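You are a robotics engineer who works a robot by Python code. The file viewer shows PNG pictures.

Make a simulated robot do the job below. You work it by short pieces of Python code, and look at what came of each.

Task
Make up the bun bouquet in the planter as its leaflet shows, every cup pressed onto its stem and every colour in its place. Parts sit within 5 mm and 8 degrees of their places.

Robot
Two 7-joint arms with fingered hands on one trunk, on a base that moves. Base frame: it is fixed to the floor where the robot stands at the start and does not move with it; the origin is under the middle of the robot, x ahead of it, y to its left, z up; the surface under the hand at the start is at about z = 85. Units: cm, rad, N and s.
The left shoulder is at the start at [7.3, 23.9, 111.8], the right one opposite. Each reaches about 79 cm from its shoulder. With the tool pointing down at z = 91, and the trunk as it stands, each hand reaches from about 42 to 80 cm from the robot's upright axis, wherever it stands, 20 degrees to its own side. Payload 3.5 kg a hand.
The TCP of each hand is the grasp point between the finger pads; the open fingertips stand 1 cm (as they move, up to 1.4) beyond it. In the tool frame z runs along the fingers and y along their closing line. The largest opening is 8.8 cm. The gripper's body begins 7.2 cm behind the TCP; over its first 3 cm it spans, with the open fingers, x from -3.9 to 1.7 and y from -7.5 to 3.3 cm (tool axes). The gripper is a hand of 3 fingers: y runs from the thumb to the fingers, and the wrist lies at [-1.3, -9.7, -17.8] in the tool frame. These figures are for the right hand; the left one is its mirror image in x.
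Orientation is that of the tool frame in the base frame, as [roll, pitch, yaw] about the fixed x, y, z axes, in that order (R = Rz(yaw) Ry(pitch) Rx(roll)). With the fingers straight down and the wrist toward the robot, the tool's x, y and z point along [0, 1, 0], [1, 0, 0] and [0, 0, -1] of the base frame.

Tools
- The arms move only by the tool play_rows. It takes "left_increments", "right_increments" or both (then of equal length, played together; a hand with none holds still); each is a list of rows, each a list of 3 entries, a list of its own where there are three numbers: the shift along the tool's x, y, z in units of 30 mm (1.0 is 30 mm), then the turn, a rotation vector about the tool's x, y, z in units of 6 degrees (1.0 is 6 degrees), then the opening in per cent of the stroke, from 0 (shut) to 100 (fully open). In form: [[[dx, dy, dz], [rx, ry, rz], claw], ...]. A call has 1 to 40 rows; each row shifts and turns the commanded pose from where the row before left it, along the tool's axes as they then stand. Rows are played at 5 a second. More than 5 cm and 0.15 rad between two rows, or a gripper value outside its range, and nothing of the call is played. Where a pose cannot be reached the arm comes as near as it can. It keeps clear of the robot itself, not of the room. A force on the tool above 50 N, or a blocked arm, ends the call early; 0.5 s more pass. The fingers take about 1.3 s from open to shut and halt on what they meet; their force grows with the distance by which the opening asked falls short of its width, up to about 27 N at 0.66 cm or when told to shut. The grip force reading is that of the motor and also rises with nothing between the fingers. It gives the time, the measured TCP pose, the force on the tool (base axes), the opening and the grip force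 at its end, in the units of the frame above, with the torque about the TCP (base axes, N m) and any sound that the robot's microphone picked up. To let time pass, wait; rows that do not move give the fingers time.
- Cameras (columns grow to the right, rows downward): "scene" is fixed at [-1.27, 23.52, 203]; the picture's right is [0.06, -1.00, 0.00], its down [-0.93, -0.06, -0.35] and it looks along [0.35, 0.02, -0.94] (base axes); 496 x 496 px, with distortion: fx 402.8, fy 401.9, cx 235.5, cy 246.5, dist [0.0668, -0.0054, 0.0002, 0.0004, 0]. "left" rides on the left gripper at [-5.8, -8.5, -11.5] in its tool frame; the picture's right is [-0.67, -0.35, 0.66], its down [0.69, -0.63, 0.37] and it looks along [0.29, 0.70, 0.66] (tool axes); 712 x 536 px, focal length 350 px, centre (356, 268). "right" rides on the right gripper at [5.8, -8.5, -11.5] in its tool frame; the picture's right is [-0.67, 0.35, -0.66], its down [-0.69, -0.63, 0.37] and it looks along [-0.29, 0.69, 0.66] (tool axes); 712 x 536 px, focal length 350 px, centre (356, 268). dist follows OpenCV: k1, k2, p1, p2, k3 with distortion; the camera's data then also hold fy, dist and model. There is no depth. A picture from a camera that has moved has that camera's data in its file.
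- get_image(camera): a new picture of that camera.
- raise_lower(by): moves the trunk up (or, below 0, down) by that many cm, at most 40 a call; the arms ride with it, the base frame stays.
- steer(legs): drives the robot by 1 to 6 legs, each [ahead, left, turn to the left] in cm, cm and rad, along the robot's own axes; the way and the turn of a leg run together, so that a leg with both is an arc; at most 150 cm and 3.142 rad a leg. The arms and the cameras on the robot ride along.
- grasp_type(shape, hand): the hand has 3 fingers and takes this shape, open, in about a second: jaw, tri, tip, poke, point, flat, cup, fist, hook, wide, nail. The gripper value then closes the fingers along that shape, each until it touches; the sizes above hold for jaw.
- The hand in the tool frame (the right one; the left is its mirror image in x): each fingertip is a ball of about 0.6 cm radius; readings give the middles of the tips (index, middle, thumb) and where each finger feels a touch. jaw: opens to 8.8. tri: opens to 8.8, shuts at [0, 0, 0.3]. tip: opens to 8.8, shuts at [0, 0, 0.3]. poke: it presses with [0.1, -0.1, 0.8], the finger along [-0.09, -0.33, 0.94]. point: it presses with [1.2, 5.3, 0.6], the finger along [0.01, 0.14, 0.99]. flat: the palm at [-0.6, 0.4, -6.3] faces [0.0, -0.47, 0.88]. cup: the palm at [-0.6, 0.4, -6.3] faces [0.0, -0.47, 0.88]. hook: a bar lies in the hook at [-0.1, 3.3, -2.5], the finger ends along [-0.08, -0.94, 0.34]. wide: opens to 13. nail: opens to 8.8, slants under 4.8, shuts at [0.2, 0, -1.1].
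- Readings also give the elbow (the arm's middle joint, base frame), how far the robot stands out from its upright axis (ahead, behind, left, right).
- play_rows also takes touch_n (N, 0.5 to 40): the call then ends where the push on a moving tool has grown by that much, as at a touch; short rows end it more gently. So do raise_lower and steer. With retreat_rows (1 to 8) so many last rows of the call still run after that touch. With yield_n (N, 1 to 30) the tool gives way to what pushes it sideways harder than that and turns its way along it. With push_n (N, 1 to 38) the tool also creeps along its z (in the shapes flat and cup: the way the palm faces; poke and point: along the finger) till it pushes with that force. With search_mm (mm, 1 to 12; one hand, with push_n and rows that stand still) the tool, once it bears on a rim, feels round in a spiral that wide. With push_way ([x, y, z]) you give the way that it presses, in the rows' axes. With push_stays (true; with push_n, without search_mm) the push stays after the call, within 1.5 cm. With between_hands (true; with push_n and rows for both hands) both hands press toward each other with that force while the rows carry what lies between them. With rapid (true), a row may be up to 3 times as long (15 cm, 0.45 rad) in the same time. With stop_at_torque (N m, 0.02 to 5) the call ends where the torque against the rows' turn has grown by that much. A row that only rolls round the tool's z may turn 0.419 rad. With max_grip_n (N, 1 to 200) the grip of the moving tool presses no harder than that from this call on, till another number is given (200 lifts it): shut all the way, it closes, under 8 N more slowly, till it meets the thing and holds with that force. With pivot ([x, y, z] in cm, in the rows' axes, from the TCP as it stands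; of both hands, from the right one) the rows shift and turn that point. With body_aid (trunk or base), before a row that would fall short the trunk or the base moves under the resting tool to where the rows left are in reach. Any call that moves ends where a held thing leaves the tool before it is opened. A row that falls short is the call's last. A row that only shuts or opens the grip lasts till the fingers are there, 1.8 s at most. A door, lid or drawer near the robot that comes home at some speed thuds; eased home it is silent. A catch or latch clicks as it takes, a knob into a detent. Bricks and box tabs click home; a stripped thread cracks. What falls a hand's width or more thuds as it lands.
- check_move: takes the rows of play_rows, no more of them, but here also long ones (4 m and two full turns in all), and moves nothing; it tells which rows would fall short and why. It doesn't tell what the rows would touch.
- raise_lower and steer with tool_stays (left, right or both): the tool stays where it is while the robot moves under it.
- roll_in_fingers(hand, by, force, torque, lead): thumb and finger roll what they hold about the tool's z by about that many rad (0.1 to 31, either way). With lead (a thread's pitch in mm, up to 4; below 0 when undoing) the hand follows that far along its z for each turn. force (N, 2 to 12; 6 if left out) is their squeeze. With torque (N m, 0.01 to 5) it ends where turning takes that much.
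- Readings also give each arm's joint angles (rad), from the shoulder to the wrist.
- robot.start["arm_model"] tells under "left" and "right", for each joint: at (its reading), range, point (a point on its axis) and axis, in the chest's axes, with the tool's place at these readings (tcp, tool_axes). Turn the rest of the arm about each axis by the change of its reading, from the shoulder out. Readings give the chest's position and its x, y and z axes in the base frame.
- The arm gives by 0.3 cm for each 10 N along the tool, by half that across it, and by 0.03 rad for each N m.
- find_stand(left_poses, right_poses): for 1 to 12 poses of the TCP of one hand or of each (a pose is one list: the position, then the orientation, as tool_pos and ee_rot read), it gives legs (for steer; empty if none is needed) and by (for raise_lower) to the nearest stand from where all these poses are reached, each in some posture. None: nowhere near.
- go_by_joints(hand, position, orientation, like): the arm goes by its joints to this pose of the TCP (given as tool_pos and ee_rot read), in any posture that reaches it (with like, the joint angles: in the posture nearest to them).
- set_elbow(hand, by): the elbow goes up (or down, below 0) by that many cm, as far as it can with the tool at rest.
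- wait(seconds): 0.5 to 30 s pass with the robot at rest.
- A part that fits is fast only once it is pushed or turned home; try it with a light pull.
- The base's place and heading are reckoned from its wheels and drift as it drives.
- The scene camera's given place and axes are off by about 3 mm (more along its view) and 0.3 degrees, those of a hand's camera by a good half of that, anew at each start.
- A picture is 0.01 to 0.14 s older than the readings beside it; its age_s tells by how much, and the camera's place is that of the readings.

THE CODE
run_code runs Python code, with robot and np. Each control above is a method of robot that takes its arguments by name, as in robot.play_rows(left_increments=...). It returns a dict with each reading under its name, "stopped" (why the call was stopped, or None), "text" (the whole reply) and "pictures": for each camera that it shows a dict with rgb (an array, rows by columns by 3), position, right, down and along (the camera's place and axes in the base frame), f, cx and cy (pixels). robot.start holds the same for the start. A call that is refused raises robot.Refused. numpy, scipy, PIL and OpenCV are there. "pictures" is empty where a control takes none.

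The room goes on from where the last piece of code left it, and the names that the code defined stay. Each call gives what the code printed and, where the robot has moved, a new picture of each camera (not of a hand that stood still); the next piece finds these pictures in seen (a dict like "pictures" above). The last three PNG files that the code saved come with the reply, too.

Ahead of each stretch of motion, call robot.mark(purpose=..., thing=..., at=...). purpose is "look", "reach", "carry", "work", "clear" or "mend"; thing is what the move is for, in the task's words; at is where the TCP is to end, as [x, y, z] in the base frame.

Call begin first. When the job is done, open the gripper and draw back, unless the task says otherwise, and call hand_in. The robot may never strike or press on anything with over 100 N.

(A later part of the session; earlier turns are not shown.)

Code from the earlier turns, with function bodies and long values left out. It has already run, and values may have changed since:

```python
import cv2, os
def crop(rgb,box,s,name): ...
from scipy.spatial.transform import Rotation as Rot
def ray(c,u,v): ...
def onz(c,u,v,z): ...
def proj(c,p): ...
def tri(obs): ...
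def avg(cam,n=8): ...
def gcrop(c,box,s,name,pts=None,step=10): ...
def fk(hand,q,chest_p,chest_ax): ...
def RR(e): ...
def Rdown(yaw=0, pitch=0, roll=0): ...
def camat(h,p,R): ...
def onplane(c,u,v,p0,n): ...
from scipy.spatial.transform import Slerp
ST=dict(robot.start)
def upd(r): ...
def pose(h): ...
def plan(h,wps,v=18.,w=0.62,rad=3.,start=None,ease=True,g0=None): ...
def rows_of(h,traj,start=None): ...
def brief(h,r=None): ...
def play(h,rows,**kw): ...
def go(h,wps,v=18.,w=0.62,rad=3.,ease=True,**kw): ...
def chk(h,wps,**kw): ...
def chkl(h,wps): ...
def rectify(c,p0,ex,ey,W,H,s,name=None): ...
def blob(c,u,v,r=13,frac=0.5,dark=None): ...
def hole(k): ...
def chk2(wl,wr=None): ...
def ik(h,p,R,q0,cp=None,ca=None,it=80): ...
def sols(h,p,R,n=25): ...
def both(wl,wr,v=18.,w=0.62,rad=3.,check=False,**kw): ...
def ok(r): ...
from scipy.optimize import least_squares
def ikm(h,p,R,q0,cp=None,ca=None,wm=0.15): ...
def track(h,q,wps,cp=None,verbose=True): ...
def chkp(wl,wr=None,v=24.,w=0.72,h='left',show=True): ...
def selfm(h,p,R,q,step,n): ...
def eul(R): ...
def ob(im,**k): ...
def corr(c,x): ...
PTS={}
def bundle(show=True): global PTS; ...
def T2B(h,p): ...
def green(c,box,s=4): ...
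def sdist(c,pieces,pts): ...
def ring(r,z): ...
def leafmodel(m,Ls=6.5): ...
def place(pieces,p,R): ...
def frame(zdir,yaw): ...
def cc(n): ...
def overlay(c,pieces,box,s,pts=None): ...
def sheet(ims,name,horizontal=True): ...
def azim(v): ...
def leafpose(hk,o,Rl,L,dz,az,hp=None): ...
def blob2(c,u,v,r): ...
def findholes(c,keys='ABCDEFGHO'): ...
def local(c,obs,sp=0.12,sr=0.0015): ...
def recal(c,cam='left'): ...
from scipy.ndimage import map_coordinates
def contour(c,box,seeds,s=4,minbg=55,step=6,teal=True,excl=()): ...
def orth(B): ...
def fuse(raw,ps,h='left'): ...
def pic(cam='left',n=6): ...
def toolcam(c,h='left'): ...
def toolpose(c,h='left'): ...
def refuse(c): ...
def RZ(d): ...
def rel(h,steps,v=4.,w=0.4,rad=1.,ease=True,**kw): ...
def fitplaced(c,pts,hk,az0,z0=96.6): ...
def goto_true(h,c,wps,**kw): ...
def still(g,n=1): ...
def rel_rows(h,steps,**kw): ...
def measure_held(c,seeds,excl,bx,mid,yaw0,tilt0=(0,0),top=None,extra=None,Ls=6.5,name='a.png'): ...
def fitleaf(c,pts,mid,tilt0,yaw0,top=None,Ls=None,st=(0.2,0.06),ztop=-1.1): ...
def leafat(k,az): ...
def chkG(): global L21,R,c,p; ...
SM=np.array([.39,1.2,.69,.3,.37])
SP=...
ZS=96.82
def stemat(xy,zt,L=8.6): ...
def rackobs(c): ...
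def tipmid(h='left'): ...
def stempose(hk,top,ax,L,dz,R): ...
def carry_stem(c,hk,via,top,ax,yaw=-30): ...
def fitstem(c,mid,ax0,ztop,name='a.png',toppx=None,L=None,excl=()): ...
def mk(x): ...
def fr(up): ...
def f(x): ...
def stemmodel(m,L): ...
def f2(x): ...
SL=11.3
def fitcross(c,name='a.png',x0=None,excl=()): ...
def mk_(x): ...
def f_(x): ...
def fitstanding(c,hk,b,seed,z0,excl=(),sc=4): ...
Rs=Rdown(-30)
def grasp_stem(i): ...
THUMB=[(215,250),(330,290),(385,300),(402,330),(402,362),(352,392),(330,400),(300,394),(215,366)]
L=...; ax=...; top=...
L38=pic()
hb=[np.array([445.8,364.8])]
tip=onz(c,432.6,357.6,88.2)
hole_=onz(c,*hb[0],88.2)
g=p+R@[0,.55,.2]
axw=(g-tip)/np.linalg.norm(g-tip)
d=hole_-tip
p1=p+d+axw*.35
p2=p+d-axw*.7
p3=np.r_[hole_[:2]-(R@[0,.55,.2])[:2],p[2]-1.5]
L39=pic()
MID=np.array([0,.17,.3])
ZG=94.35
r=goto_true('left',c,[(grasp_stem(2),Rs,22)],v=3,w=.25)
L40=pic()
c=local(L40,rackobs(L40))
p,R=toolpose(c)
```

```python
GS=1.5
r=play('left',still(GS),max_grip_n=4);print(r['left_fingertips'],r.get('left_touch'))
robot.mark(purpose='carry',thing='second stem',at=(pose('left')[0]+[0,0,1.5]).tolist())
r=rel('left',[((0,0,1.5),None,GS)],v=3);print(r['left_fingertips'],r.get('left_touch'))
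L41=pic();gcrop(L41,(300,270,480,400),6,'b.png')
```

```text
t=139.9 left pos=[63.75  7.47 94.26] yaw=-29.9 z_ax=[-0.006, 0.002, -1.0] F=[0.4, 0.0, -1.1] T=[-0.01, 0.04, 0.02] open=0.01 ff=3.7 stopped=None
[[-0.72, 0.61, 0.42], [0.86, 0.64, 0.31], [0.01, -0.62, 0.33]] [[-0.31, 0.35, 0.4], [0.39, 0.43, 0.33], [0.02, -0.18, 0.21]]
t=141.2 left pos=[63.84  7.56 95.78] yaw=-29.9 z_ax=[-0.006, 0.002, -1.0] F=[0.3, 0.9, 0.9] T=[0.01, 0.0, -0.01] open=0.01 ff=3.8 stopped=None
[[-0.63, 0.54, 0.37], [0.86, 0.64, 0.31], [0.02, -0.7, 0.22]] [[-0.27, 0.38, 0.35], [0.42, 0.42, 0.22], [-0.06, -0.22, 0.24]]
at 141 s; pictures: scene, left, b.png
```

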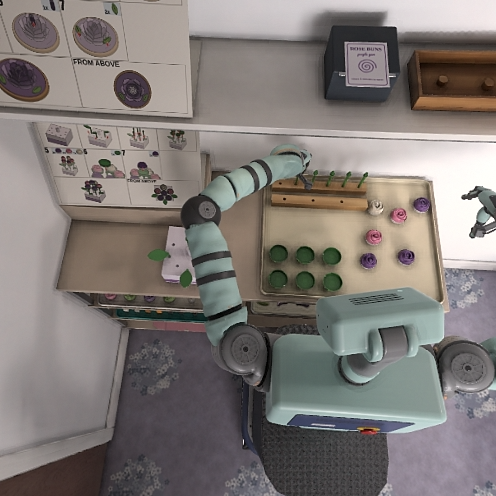

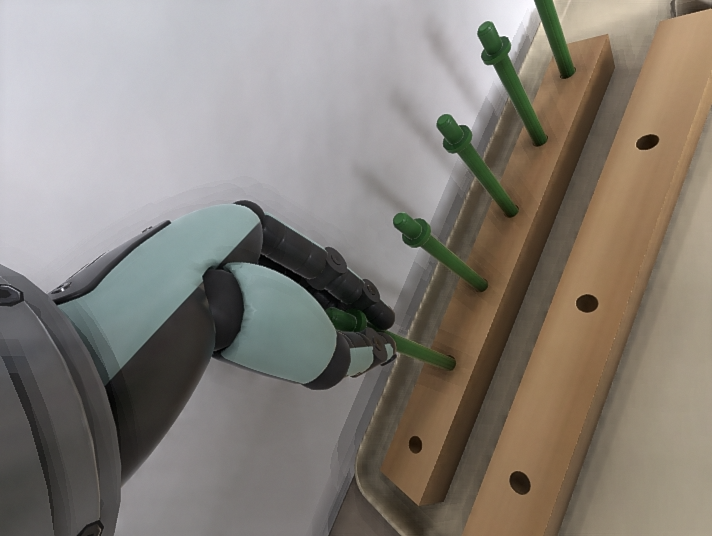

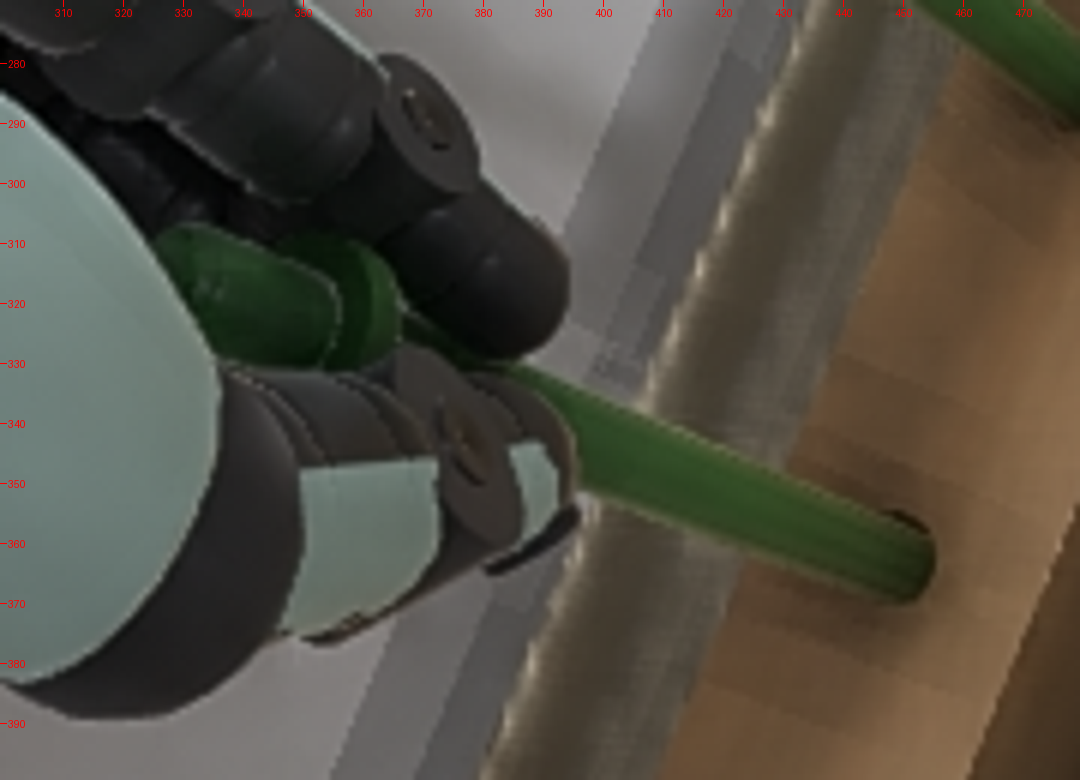

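```python
def vmid():
    t=np.array(ST['left_fingertips']); return np.array([(t[0,0]+t[1,0])/2*.7+.3*t[2,0],t[2,1]+.82,.3])
def carry_stem(c,hk,via,yaw,top=None,ax=None):
    top=np.array([.03,.17,-2.5]) if top is None else top; ax=np.array([0,0,-1.]) if ax is None else ax
    p,R=toolpose(c); Rn=Rdown(yaw); pn=PTS['h'+hk]+[0,0,1.0]-Rn@(top-ax*SL)
    robot.mark(purpose='carry',thing='stem',at=pn.tolist())
    Rm=Slerp([0,1],Rot.from_matrix([R,Rn])); n=len(via)
    return goto_true('left',c,[(np.r_[p[:2],99.5],None,GS,8)]+[(v,Rm((i+1)/n).as_matrix(),GS) for i,v in enumerate(via)]+[(pn,Rn,GS,8)],v=15,rad=3.5)
def hover_measure(hk,keys,name='a.png',toppx=None,excl=(),extra=()):
    global top,ax,L,c,p,R,LH
    LH=pic();hh=findholes(LH,keys);print(hh.keys());c=local(LH,[(PTS['h'+k],v) for k,v in hh.items()]+list(extra));p,R=toolpose(c)
    top,ax,L=fitstem(LH,vmid(),np.array([0,0,-1.]),-2.5,name,toppx,excl=excl)
    print('tip - hole',p+R@(top-ax*L)-PTS['h'+hk],'axis',R@ax)
c=local(L41,rackobs(L41))
r=carry_stem(c,'A',[(58,13,103.3),(46,29,103.3)],-55)
print(r['left_fingertips'],r.get('left_touch'),r['left_joint angles'])
if not r['stopped']: hover_measure('A','ABDFH')
```

```text
camera shift [-0.06 -0.03  0.02] rot [-0.03 -0.01 -0.09] res 0.20
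t=146.3 left pos=[ 42.87  38.35 102.66] yaw=-55.1 z_ax=[0.004, -0.002, -1.0] F=[-0.4, 0.6, -0.7] T=[-0.01, -0.01, 0.0] open=0.01 ff=3.4 stopped=None
[[-0.63, 0.54, 0.37], [0.84, 0.52, 0.34], [0.05, -0.63, 0.14]] [[-0.35, 0.46, 0.45], [0.41, 0.35, 0.32], [-0.03, -0.11, 0.22]] [1.614, 1.96, -1.477, 1.911, 2.644, -1.152, -0.538]
dict_keys(['B', 'D', 'H'])
camera shift [ 0.03  0.02 -0.04] rot [0.01 0.01 0.03] res 0.13
top [ 0.18  0.29 -2.14] tilt [ 1.52 -0.86] L 11.37 bottom [-0.12  0.46  9.22] cost 28.8 n 104
tip - hole [ 0.15 -0.28  0.49] axis [0.01 0.03 1.  ]
at 146 s; pictures: scene, left, a.png
```

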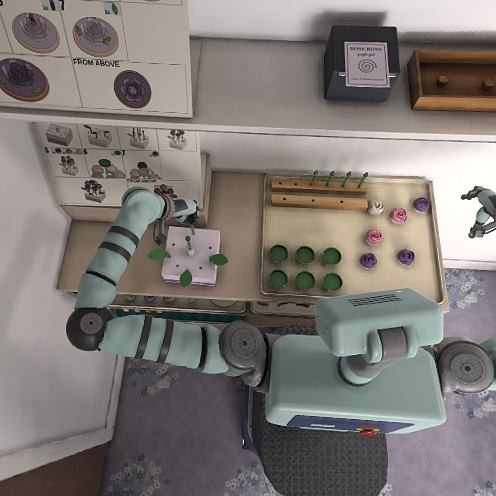

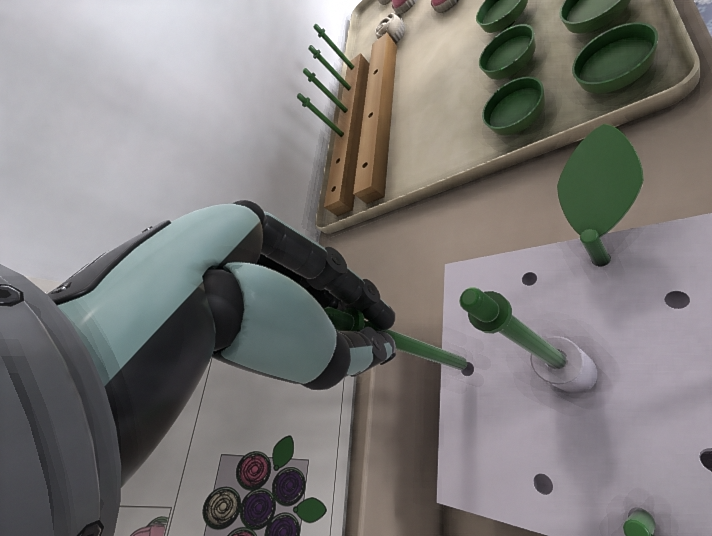

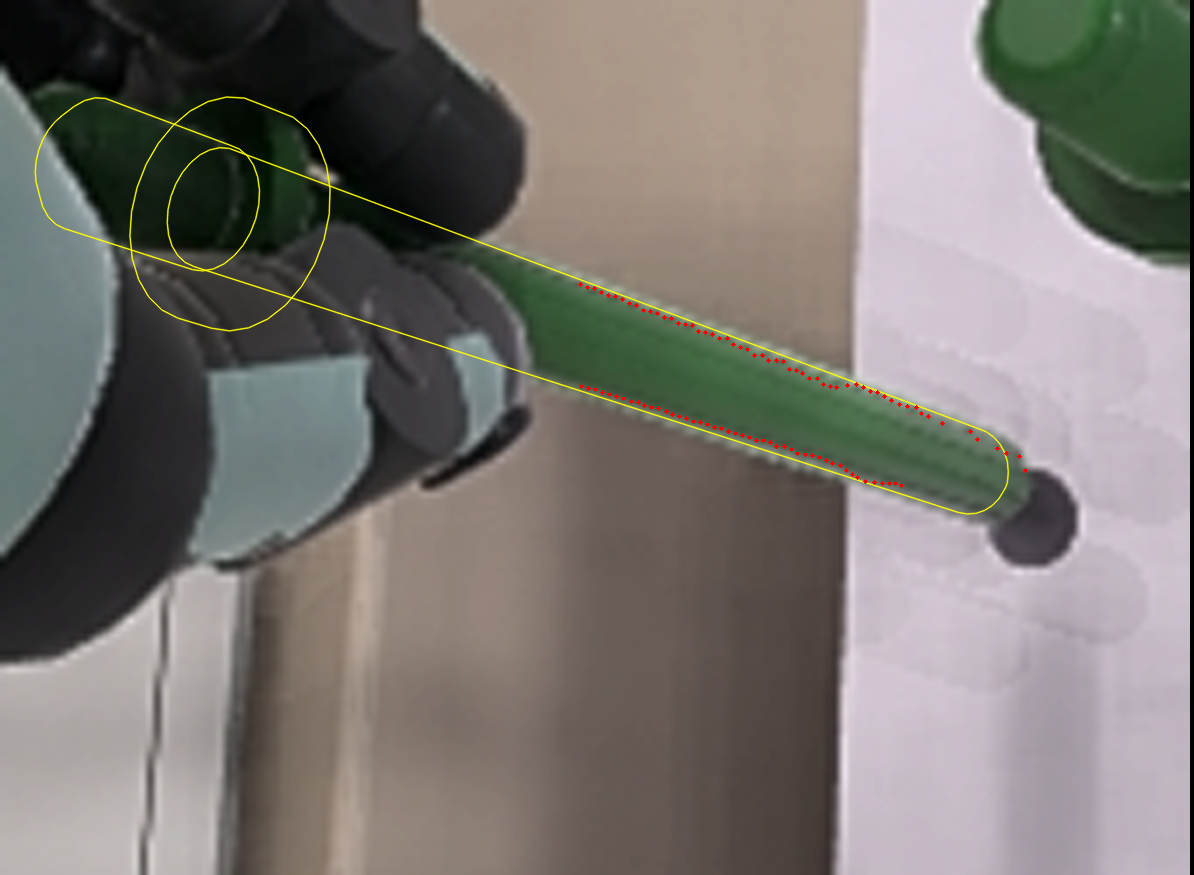

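```python
def edges(c,pieces,excl=(),reach=5,step=1.5,ming=7,only=None):
    img=cv2.GaussianBlur(c['rgb'][...,0].astype(np.float32),(0,0),.6); out=[]; ts=np.arange(-reach-1,reach+1.01,.25)
    for j,P in enumerate(pieces):
        if only is not None and j not in only: continue
        uv=proj(c,P); h=uv[cv2.convexHull(uv.astype(np.float32),returnPoints=False)[:,0]]; cen=h.mean(0)
        hh_=np.r_[h,h[:1]]; sl=np.r_[0,np.cumsum(np.linalg.norm(np.diff(hh_,axis=0),axis=1))]
        at=lambda s:np.c_[np.interp(s%sl[-1],sl,hh_[:,0]),np.interp(s%sl[-1],sl,hh_[:,1])]
        ss=np.arange(0,sl[-1],step); Q=at(ss); T=at(ss+1)-at(ss-1); N=np.c_[T[:,1],-T[:,0]]; N/=np.linalg.norm(N,axis=1)[:,None]+1e-9; N*=np.sign(((Q-cen)*N).sum(1))[:,None]
        oth=[p_ for k,p_ in enumerate(pieces) if k!=j]; keep=sdist(c,oth,Q)>2 if oth else np.ones(len(Q),bool)
        for q,n in zip(Q[keep],N[keep]):
            if not(3<q[0]<708 and 3<q[1]<532) or any(cv2.pointPolygonTest(np.array(e,np.float32),(float(q[0]),float(q[1])),False)>=0 for e in excl): continue
            pr=map_coordinates(img,[q[1]+ts*n[1],q[0]+ts*n[0]],order=1,mode='nearest'); g=(pr[4:]-pr[:-4]); i=g.argmax()
            if g[i]<ming or i==0 or i==len(g)-1: continue
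            out.append(q+n*ts[2+i])
    return np.array(out)
def fitstem(c,mid,ax0,ztop,name='a.png',toppx=None,L=None,excl=(),end=None):
    tc=toolcam(c); b=(320,295,490,420)
    def mk(x):
        ax=np.array([x[3],x[4],-1]);ax/=np.linalg.norm(ax);return x[:3],ax,x[5]
    def shaft(x):
        t,ax,L=mk(x); return place(stemmodel(SM,L),t,frame(ax,0))[2:]
    def f(x,pts):
        t,ax,L=mk(x); g=t-ax*((mid[2]-t[2])/-ax[2])
        r=[sdist(tc,shaft(x),pts)/.6/np.sqrt(max(1,len(pts)/60)),(g-mid)[:2]/.08,[(t[2]-ztop)/.08,(L-SL)/.05],(x[3:5]-ax0[:2]/-ax0[2])/.1]
        if end is not None: r.append((proj(tc,t-ax*(L-.4))-end)/.3)
        return np.concatenate(r)
    x=np.r_[mid+ax0*(mid[2]-ztop),ax0[:2],SL]
    # start from the green blob's far end
    im,m=green(c,b); m=cv2.morphologyEx(m.astype(np.uint8),cv2.MORPH_OPEN,np.ones((7,7),np.uint8)); n,lab=cv2.connectedComponents(m); sd=proj(tc,mid-ax0*3.2)
    ys,xs=np.nonzero(m); U=np.c_[xs/4+b[0],ys/4+b[1]]; i=np.linalg.norm(U-sd,axis=1).argmin(); U=U[lab[ys,xs]==lab[ys[i],xs[i]]]; U=U[(U[:,0]>402)&(U[:,0]<440)]
    m0=proj(tc,mid); dv=U.mean(0)-m0; dv/=np.linalg.norm(dv); e0=m0+dv*np.linalg.norm(proj(tc,mid-ax0*8.1)-m0)
    x=least_squares(lambda x:np.r_[proj(tc,mk(x)[0]-mk(x)[1]*(x[5]-.4))-e0,proj(tc,mk(x)[0]-mk(x)[1]*(mid[2]-ztop))-m0,(x[2]-ztop)*9,(x[5]-SL)*9],x).x
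    for reach in (9,5,3):
        pts=edges(tc,shaft(x),[THUMB]+list(excl),reach=reach,step=1.); s=least_squares(f,x,loss='soft_l1',args=(pts,)); x=s.x
    t,ax,L=mk(x)
    print('top',t,'tilt',np.degrees(s.x[3:5]),'L %.2f'%L,'bottom',t-ax*L,'cost %.1f'%s.cost,'n',len(pts))
    sheet([overlay(tc,place(stemmodel(SM,L),t,frame(ax,0)),b,7,pts)],name); return t,ax,L
def holepoly(c,k):
    return proj(c,PTS['h'+k]+ring(.62,0))
def hover_measure(hk,keys,name='a.png',excl=(),extra=(),ztop=-2.5,end=None):
    global top,ax,L,c,p,R,LH
    LH=pic();hh=findholes(LH,keys);print(hh.keys());c=local(LH,[(PTS['h'+k],v) for k,v in hh.items()]+list(extra));p,R=toolpose(c)
    top,ax,L=fitstem(LH,vmid(),np.array([0,0,-1.]),ztop,name,excl=list(excl)+[holepoly(c,hk)],end=end)
    print('tip - hole',p+R@(top-ax*L)-PTS['h'+hk],'axis',R@ax,'hole px',proj(c,PTS['h'+hk]))
hover_measure('A','BDFH',extra=[(PTS['hA'],(467.2,368.5))])
gcrop(LH,(435,345,485,385),20,'b.png',step=5)
```

```text
dict_keys(['B', 'D', 'H'])
camera shift [ 0.03  0.02 -0.03] rot [0.   0.   0.02] res 0.20
top [ 0.29  0.48 -2.41] tilt [2.79 1.23] L 11.33 bottom [-0.26  0.24  8.9 ] cost 32.7 n 126
tip - hole [-0.09 -0.16  0.82] axis [0.05 0.01 1.  ] hole px [467.   368.65]
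at 146 s; pictures: a.png, b.png
```

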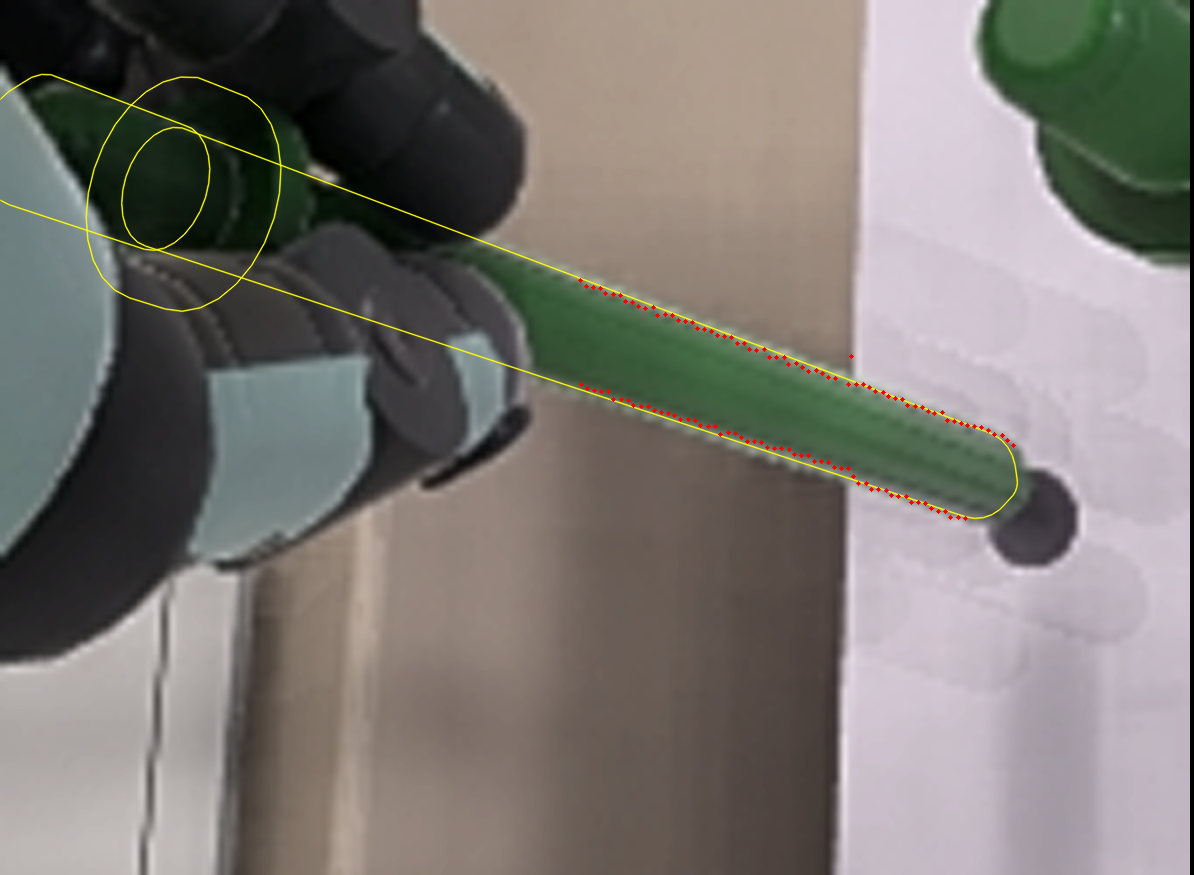

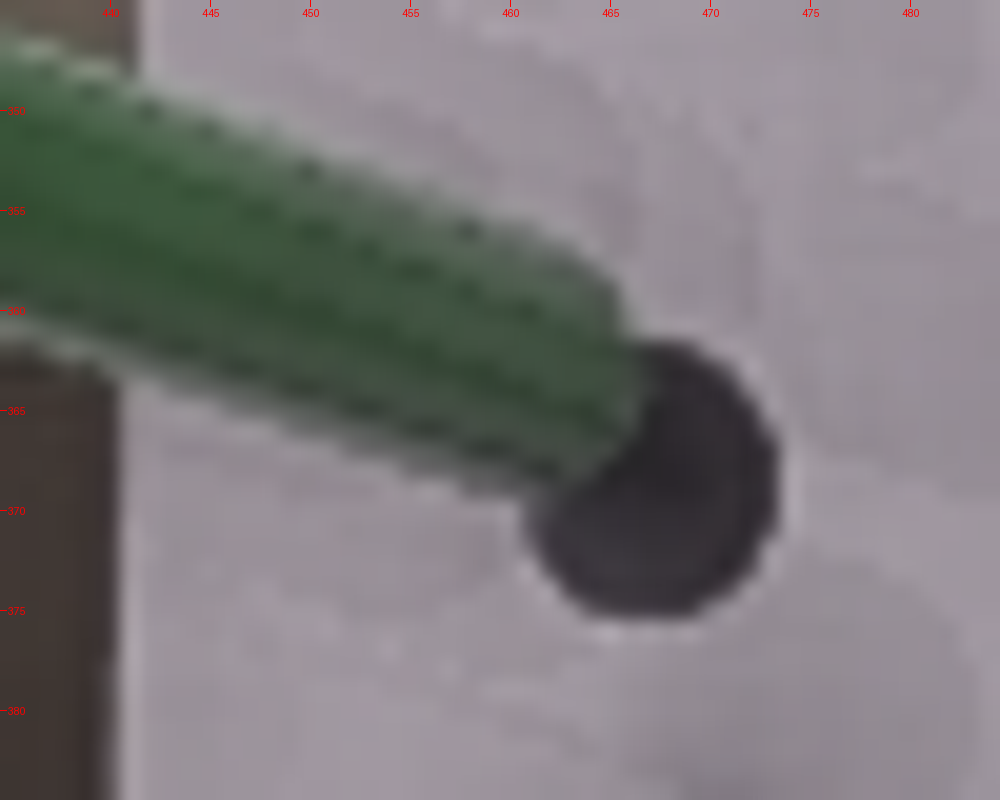

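```python
def stem_from_end(c,end,ztop=-2.5):
    tc=toolcam(c);mid=vmid();d=ray(tc,*end);o_=tc['position'];Ld=SL-.4-(mid[2]-ztop)
    w=o_-mid;b_=w@d;s_=-b_+np.sqrt(b_*b_-w@w+Ld*Ld);e=o_+s_*d;ax=(mid-e)/Ld
    return mid+ax*(mid[2]-ztop),ax
def insert_stem(hk,end,ztop=-2.5):
    global r,LI
    top,ax=stem_from_end(LH,end,ztop);p,R=toolpose(c)
    print('top',top,'tip - hole',p+R@(top-ax*SL)-PTS['h'+hk],'axis',R@ax)
    pn,Rn=stempose(hk,top,ax,SL,.35,R)
    robot.mark(purpose='carry',thing='stem',at=(pn-[0,0,3.3]).tolist())
    r=goto_true('left',c,[(pn,Rn,GS),(pn-[0,0,3.7],Rn,GS)],v=2.3,w=.2,rad=.12,touch_n=2.5)
    p,R=pose('left');print(r['left_fingertips'],r.get('left_touch'),'depth %.2f'%(PTS['h'+hk][2]-(p+R@(top-ax*SL))[2]))
    LI=pic();gcrop(LI,(300,270,480,400),5,'b.png')
insert_stem('A',(460.4,362.5))
```

```text
top [ 0.24  0.21 -2.5 ] tip - hole [-0.23 -0.13  0.93] axis [0.04 0.03 1.  ]
t=148.9 left pos=[42.8  38.15 98.39] yaw=-55.1 z_ax=[0.039, 0.024, -0.999] F=[0.0, -0.4, 0.2] T=[0.01, -0.01, 0.01] open=0.01 ff=3.9 stopped=None
[[-0.63, 0.54, 0.37], [0.84, 0.52, 0.34], [0.05, -0.63, 0.14]] [[-0.32, 0.34, 0.49], [0.42, 0.36, 0.29], [0.01, -0.12, 0.21]] depth 3.32
at 149 s; pictures: scene, left, b.png
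```

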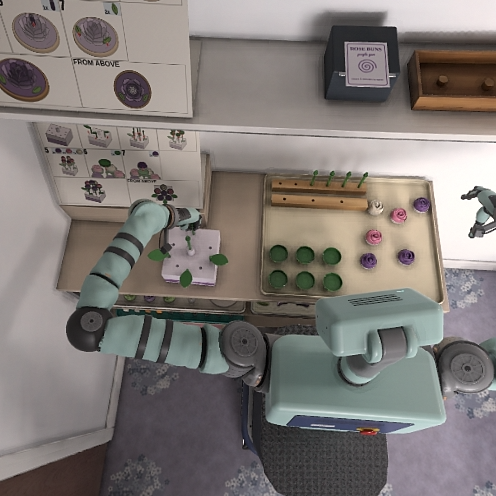

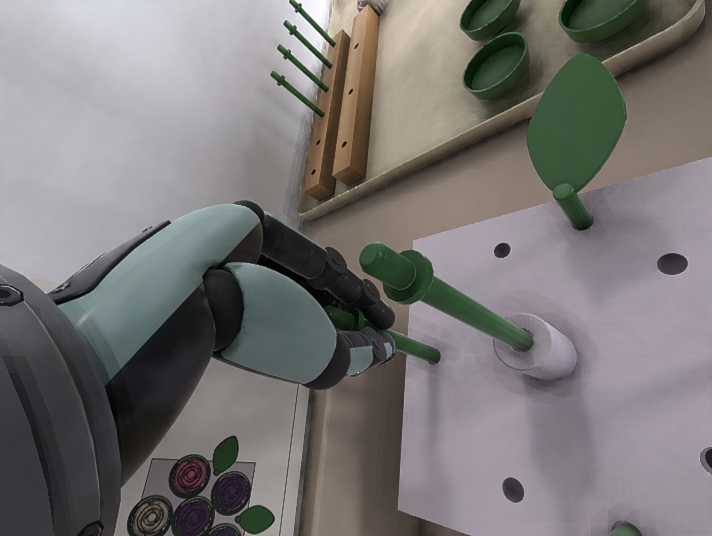

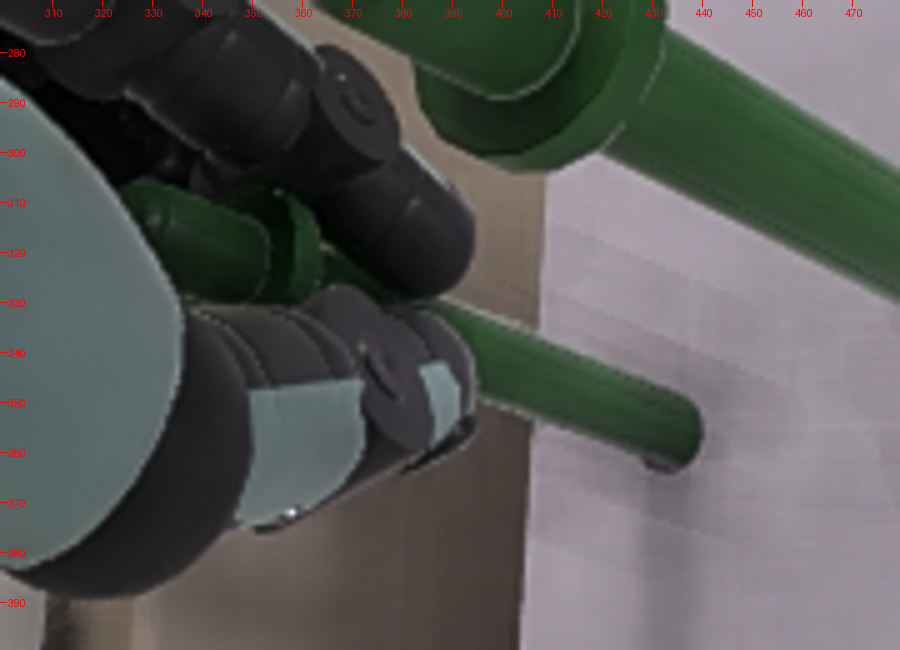

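```python
r=rel('left',[((0,0,-1.3),None,GS)],v=1.3,touch_n=2)
print(r['left_fingertips'],r.get('left_touch'));LI=pic();gcrop(LI,(300,270,480,400),5,'b.png')
```

```text
t=150.5 left pos=[42.73 38.24 97.77] yaw=-55.2 z_ax=[0.042, 0.024, -0.999] F=[-0.2, 0.0, 1.1] T=[-0.01, 0.0, -0.02] open=0.02 ff=3.9 stopped=stopped in row 5 (left hand): the force on the tool changed by as much as was asked; the commanded pose now lies on the row's line, as far along as the tool got
[[-0.63, 0.54, 0.37], [0.84, 0.52, 0.34], [0.05, -0.63, 0.14]] [[-0.29, 0.39, 0.48], [0.39, 0.3, 0.26], [0.03, -0.07, 0.18]]
at 150 s; pictures: scene, left, b.png
```

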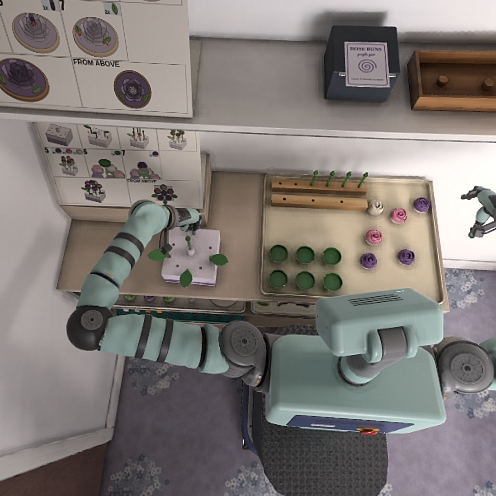

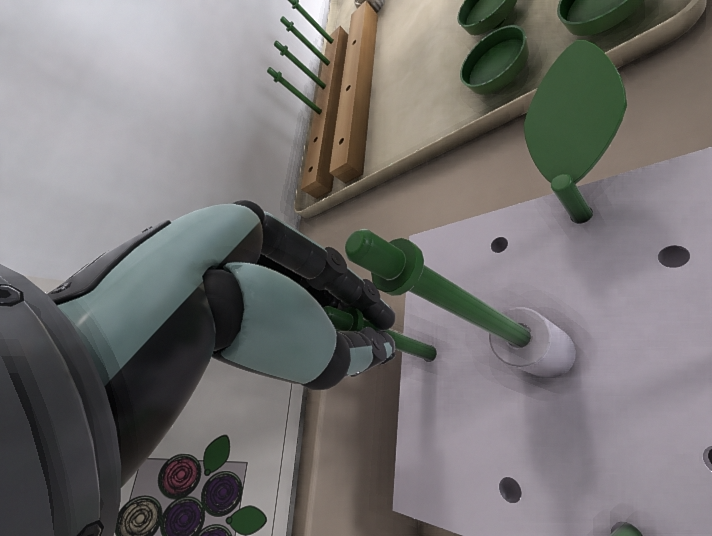

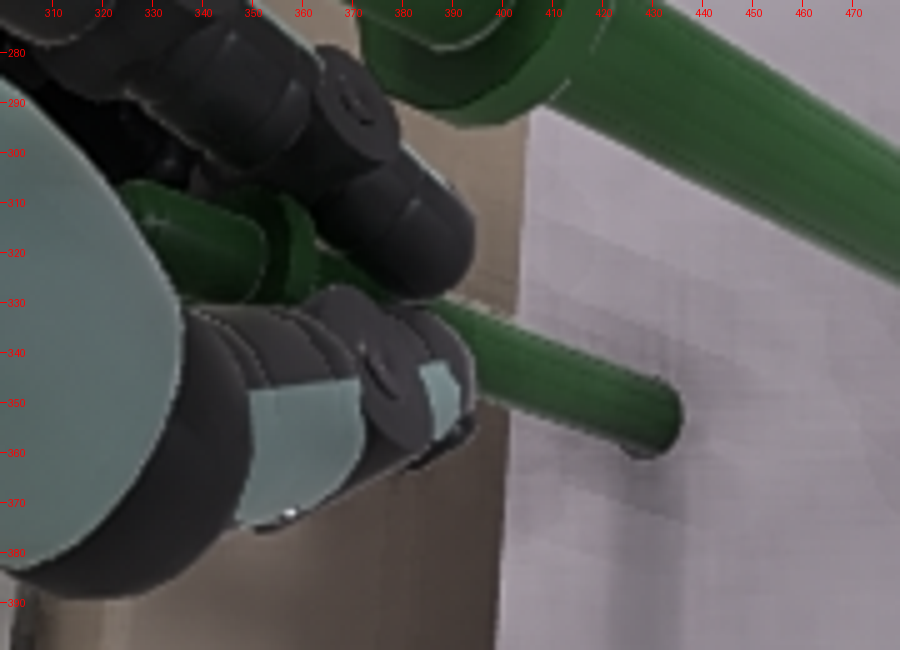

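```python
def release_and_fetch(i,via,c0,rise=5.5):
    global r,c,LP
    p,R=toolpose(c0)
    robot.mark(purpose='clear',thing='stem',at=(p+[0,0,rise]).tolist())
    r=play('left',still(12)+still(26))
    pg=grasp_stem(i);robot.mark(purpose='reach',thing='next stem',at=pg.tolist())
    Rm=Slerp([0,1],Rot.from_matrix([R,Rs]));n=len(via)
    r=goto_true('left',c0,[(p+[0,0,rise],R,26,10)]+[(v,Rm((k+1)/n).as_matrix(),28) for k,v in enumerate(via)]+[(pg+[-.3,.3,7],Rs,28),(pg,Rs,24,8)],v=21,rad=2.5)
    LP=pic();c=local(LP,rackobs(LP));p,R=toolpose(c)
    sheet([overlay(c,stemat(SP[i],ZS),(300,270,480,400),4)],'c.png')
    d=R.T@(np.r_[SP[i],ZG-.3]-p)-MID;print('offset',d)
    if np.linalg.norm(d)>.5: return False
    r=play('left',[[(d/3).tolist(),[0,0,0],14]]+still(GS),max_grip_n=4);print(r['left_fingertips'],r.get('left_touch'))
    LP=pic();c=local(LP,rackobs(LP))
    return bool(r.get('left_touch')) and all(t is not None for t in r['left_touch'])
def pcam(L_,keys):
    hh=findholes(L_,keys);return local(L_,[(PTS['h'+k],v) for k,v in hh.items()]) if hh else L_
def hover_look(hk,keys):
    global LH,c
    LH=pic();c=pcam(LH,keys);u=proj(c,PTS['h'+hk]);print('hole px',u)
    gcrop(LH,(int(u[0])-32,int(u[1])-24,int(u[0])+18,int(u[1])+16),20,'b.png',step=5,pts=u);gcrop(LH,(300,270,490,400),5,'a.png')
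if release_and_fetch(3,[(49,26,103.5)],pcam(LI,'BDH')):
    r=carry_stem(c,'H',[(57,11,104),(47,31,110.3),(41.5,42,110.3)],-10)
    if r and not r['stopped']:
        print(r['left_fingertips'],r.get('left_touch'),r['left_joint angles']);hover_look('H','BDF')
```

```text
camera shift [ 0.02 -0.    0.05] rot [-0.01 -0.   -0.01] res 0.13
t=152.3 left pos=[42.72 38.24 97.75] yaw=-55.1 z_ax=[0.041, 0.023, -0.999] F=[-0.1, -0.2, 0.2] T=[0.0, 0.01, 0.01] open=2.23 ff=0.1 stopped=None
t=157.4 left pos=[63.64  2.53 94.19] yaw=-29.9 z_ax=[0.002, 0.002, -1.0] F=[0.7, -0.2, 1.1] T=[0.0, 0.03, -0.01] open=2.36 ff=0.0 stopped=None
camera shift [-0.04 -0.03  0.04] rot [-0.01 -0.   -0.03] res 0.12
offset [ 0.04  0.08 -0.1 ]
t=159.2 left pos=[63.63  2.6  94.22] yaw=-29.9 z_ax=[0.002, 0.002, -1.0] F=[0.4, 0.9, -0.4] T=[-0.03, -0.02, -0.03] open=0.11 ff=3.0 stopped=None
[[-0.69, 0.32, 0.41], [0.7, 0.48, 0.27], [-0.1, -0.91, 0.17]] [[-0.3, 0.18, 0.45], [0.27, 0.22, 0.52], [0.0, -0.57, 0.1]]
camera shift [0.02 0.02 0.08] rot [-0.   -0.01 -0.02] res 0.12
t=165.7 left pos=[ 39.08  43.79 102.64] yaw=-10.0 z_ax=[-0.001, -0.001, -1.0] F=[0.4, 0.1, 0.2] T=[0.02, -0.03, 0.01] open=0.02 ff=3.0 stopped=None
[[-0.83, 0.3, 0.4], [0.77, 0.4, 0.25], [-0.15, -0.76, 0.31]] [[-0.32, 0.19, 0.24], [0.44, 0.19, 0.35], [0.05, -0.29, 0.19]] [1.817, 2.244, -1.66, 2.182, 2.011, -1.005, 0.405]
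camera shift [-0.01 -0.1   0.05] rot [ 0.01  0.01 -0.01] res 0.07
hole px [465.48 370.61]
at 166 s; pictures: scene, left, c.png, b.png, a.png
```

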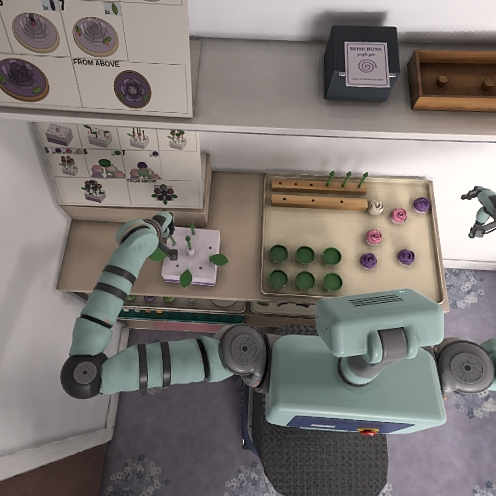

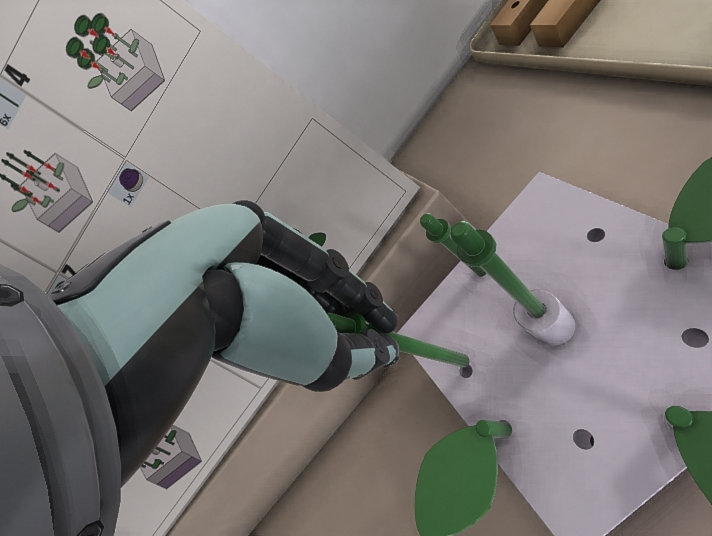

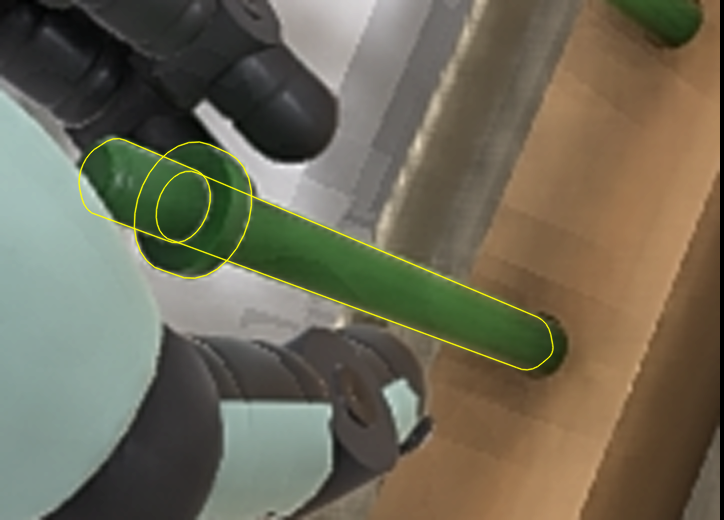

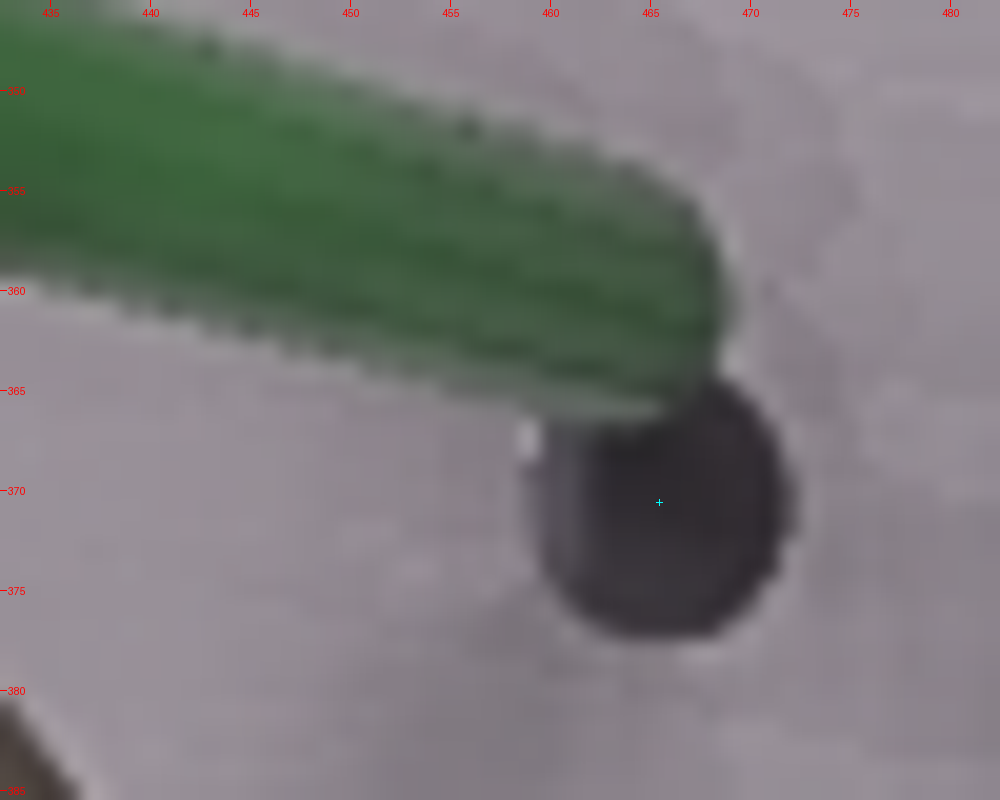

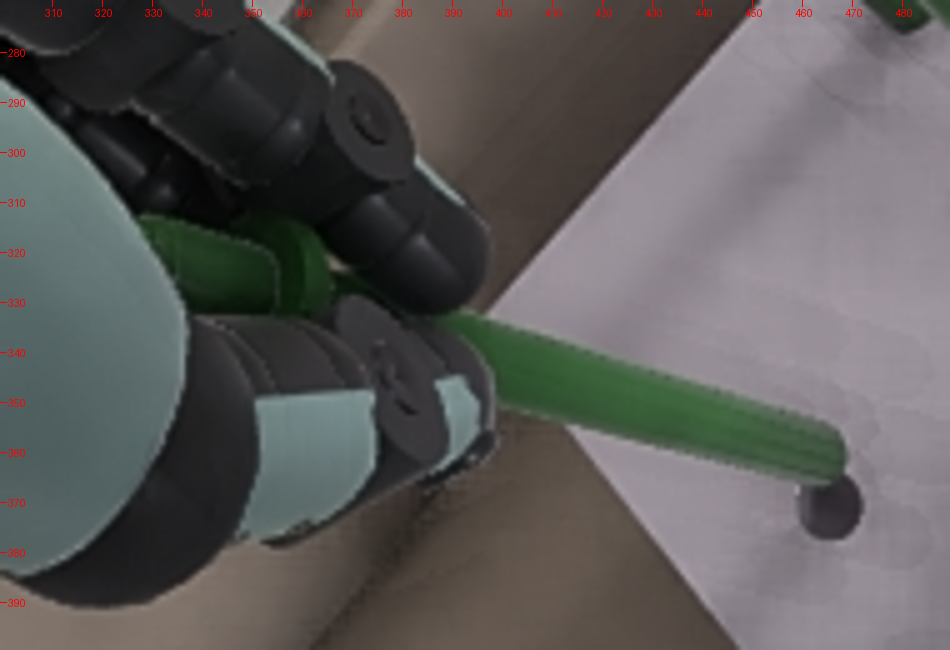

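```python
def insert_stem(hk,end,ztop=-2.5):
    global r,LI
    top,ax=stem_from_end(LH,end,ztop);p,R=toolpose(c)
    print('top',top,'tip - hole',p+R@(top-ax*SL)-PTS['h'+hk],'axis',R@ax)
    pn,Rn=stempose(hk,top,ax,SL,.35,R)
    robot.mark(purpose='carry',thing='stem',at=(pn-[0,0,4.25]).tolist())
    r=goto_true('left',c,[(pn,Rn,GS),(pn-[0,0,4.45],Rn,GS)],v=2.3,w=.2,rad=.12,touch_n=2.2)
    p,R=pose('left');print(r['left_fingertips'],r.get('left_touch'),'depth %.2f'%(PTS['h'+hk][2]-(p+R@(top-ax*SL))[2]))
    LI=pic();gcrop(LI,(300,270,480,400),5,'b.png')
insert_stem('H',(462.8,360))
```

```text
top [ 0.1   0.03 -2.49] tip - hole [-0.06 -0.62  0.93] axis [-0.    0.06  1.  ]
t=169.2 left pos=[39.3  43.73 97.99] yaw=-10.0 z_ax=[-0.002, 0.063, -0.998] F=[0.4, 0.3, 1.0] T=[-0.02, 0.03, -0.01] open=0.02 ff=3.1 stopped=stopped in row 14 (left hand): the force on the tool changed by as much as was asked; the commanded pose now lies on the row's line, as far along as the tool got
[[-0.83, 0.16, 0.3], [0.77, 0.4, 0.25], [-0.15, -0.76, 0.31]] [[-0.22, 0.17, 0.32], [0.37, 0.15, 0.28], [-0.04, -0.31, 0.3]] depth 3.73
at 169 s; pictures: scene, left, b.png
```

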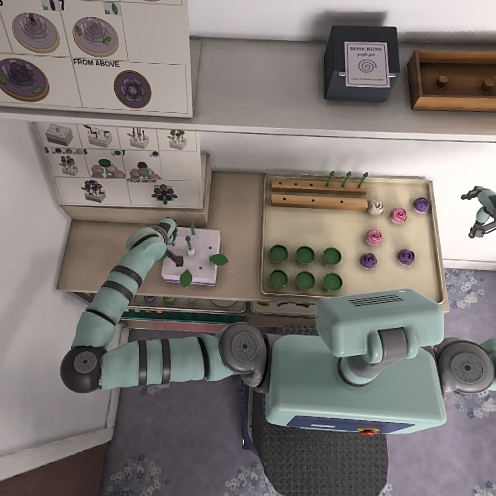

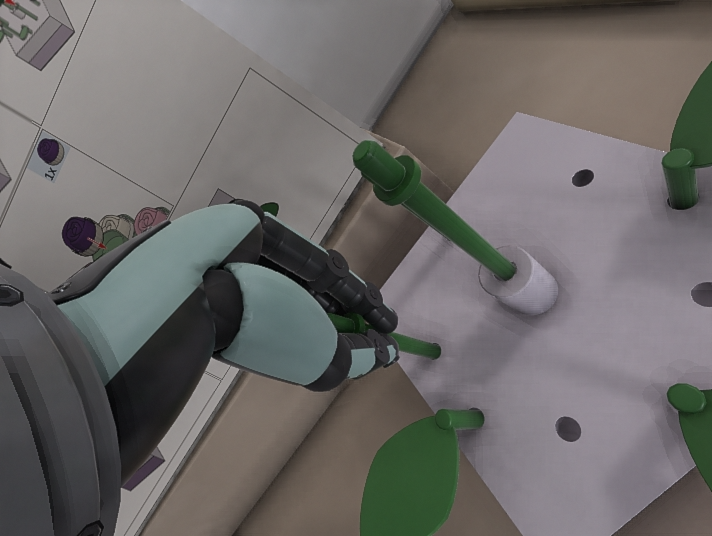

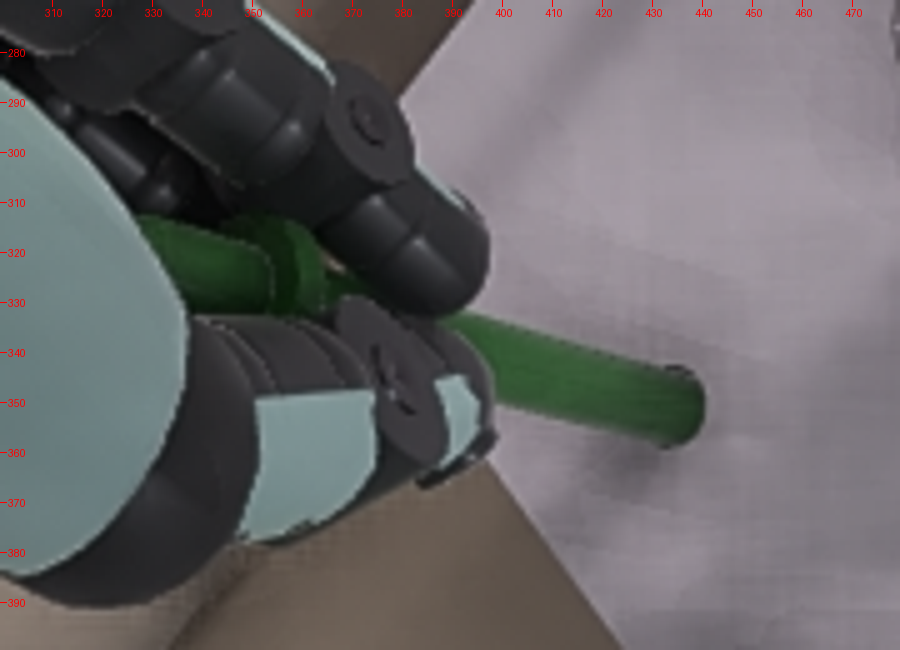

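```python
if release_and_fetch(4,[(48,28,107)],pcam(LI,'BDF'),rise=9):
    r=carry_stem(c,'F',[(57,6,104),(41,26,108.3),(32.5,34,108.3),(32.4,41.3,107.5)],10)
    if r and not r['stopped']:
        print(r['left_fingertips'],r.get('left_touch'),r['left_joint angles']);hover_look('F','BD')
```

```text
camera shift [-0.01  0.05  0.02] rot [0.   0.   0.01] res 0.05
t=170.8 left pos=[39.3  43.75 97.98] yaw=-10.0 z_ax=[0.0, 0.063, -0.998] F=[-0.2, -0.3, -0.4] T=[-0.02, 0.01, 0.01] open=2.27 ff=0.1 stopped=None
t=176.5 left pos=[63.63 -2.39 94.52] yaw=-30.0 z_ax=[0.002, -0.002, -1.0] F=[0.5, -0.3, -0.2] T=[-0.01, -0.03, 0.04] open=2.22 ff=0.1 stopped=None
camera shift [-0.02 -0.09  0.05] rot [-0.01 -0.01 -0.06] res 0.27
offset [0.   0.02 0.24]
t=178.0 left pos=[63.65 -2.47 94.28] yaw=-30.0 z_ax=[0.002, -0.002, -1.0] F=[0.4, -0.3, 0.4] T=[-0.03, -0.02, 0.04] open=0.0 ff=3.8 stopped=None
[[-0.74, 0.61, 0.42], [0.73, 0.51, 0.22], [-0.08, -0.77, 0.3]] [[-0.42, 0.28, 0.47], [0.29, 0.31, 0.48], [0.01, -0.27, 0.08]]
camera shift [-0.08  0.    0.06] rot [-0.02 -0.   -0.04] res 0.19
t=185.6 left pos=[ 32.66  41.75 102.48] yaw=10.0 z_ax=[-0.001, -0.0, -1.0] F=[-0.4, 0.4, 0.8] T=[0.0, -0.01, 0.01] open=0.0 ff=2.7 stopped=None
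[[-0.8, 0.44, 0.37], [0.85, 0.03, 0.35], [-0.03, -0.58, 0.19]] [[-0.36, 0.37, 0.39], [0.29, 0.46, 0.09], [-0.08, -0.09, -0.01]] [-0.091, 1.133, 0.892, 2.442, 2.08, -2.234, 1.414]
camera shift [0.07 0.03 0.06] rot [ 0.01 -0.01 -0.01] res 0.08
hole px [465.18 370.41]
at 186 s; pictures: scene, left, c.png, b.png, a.png
```

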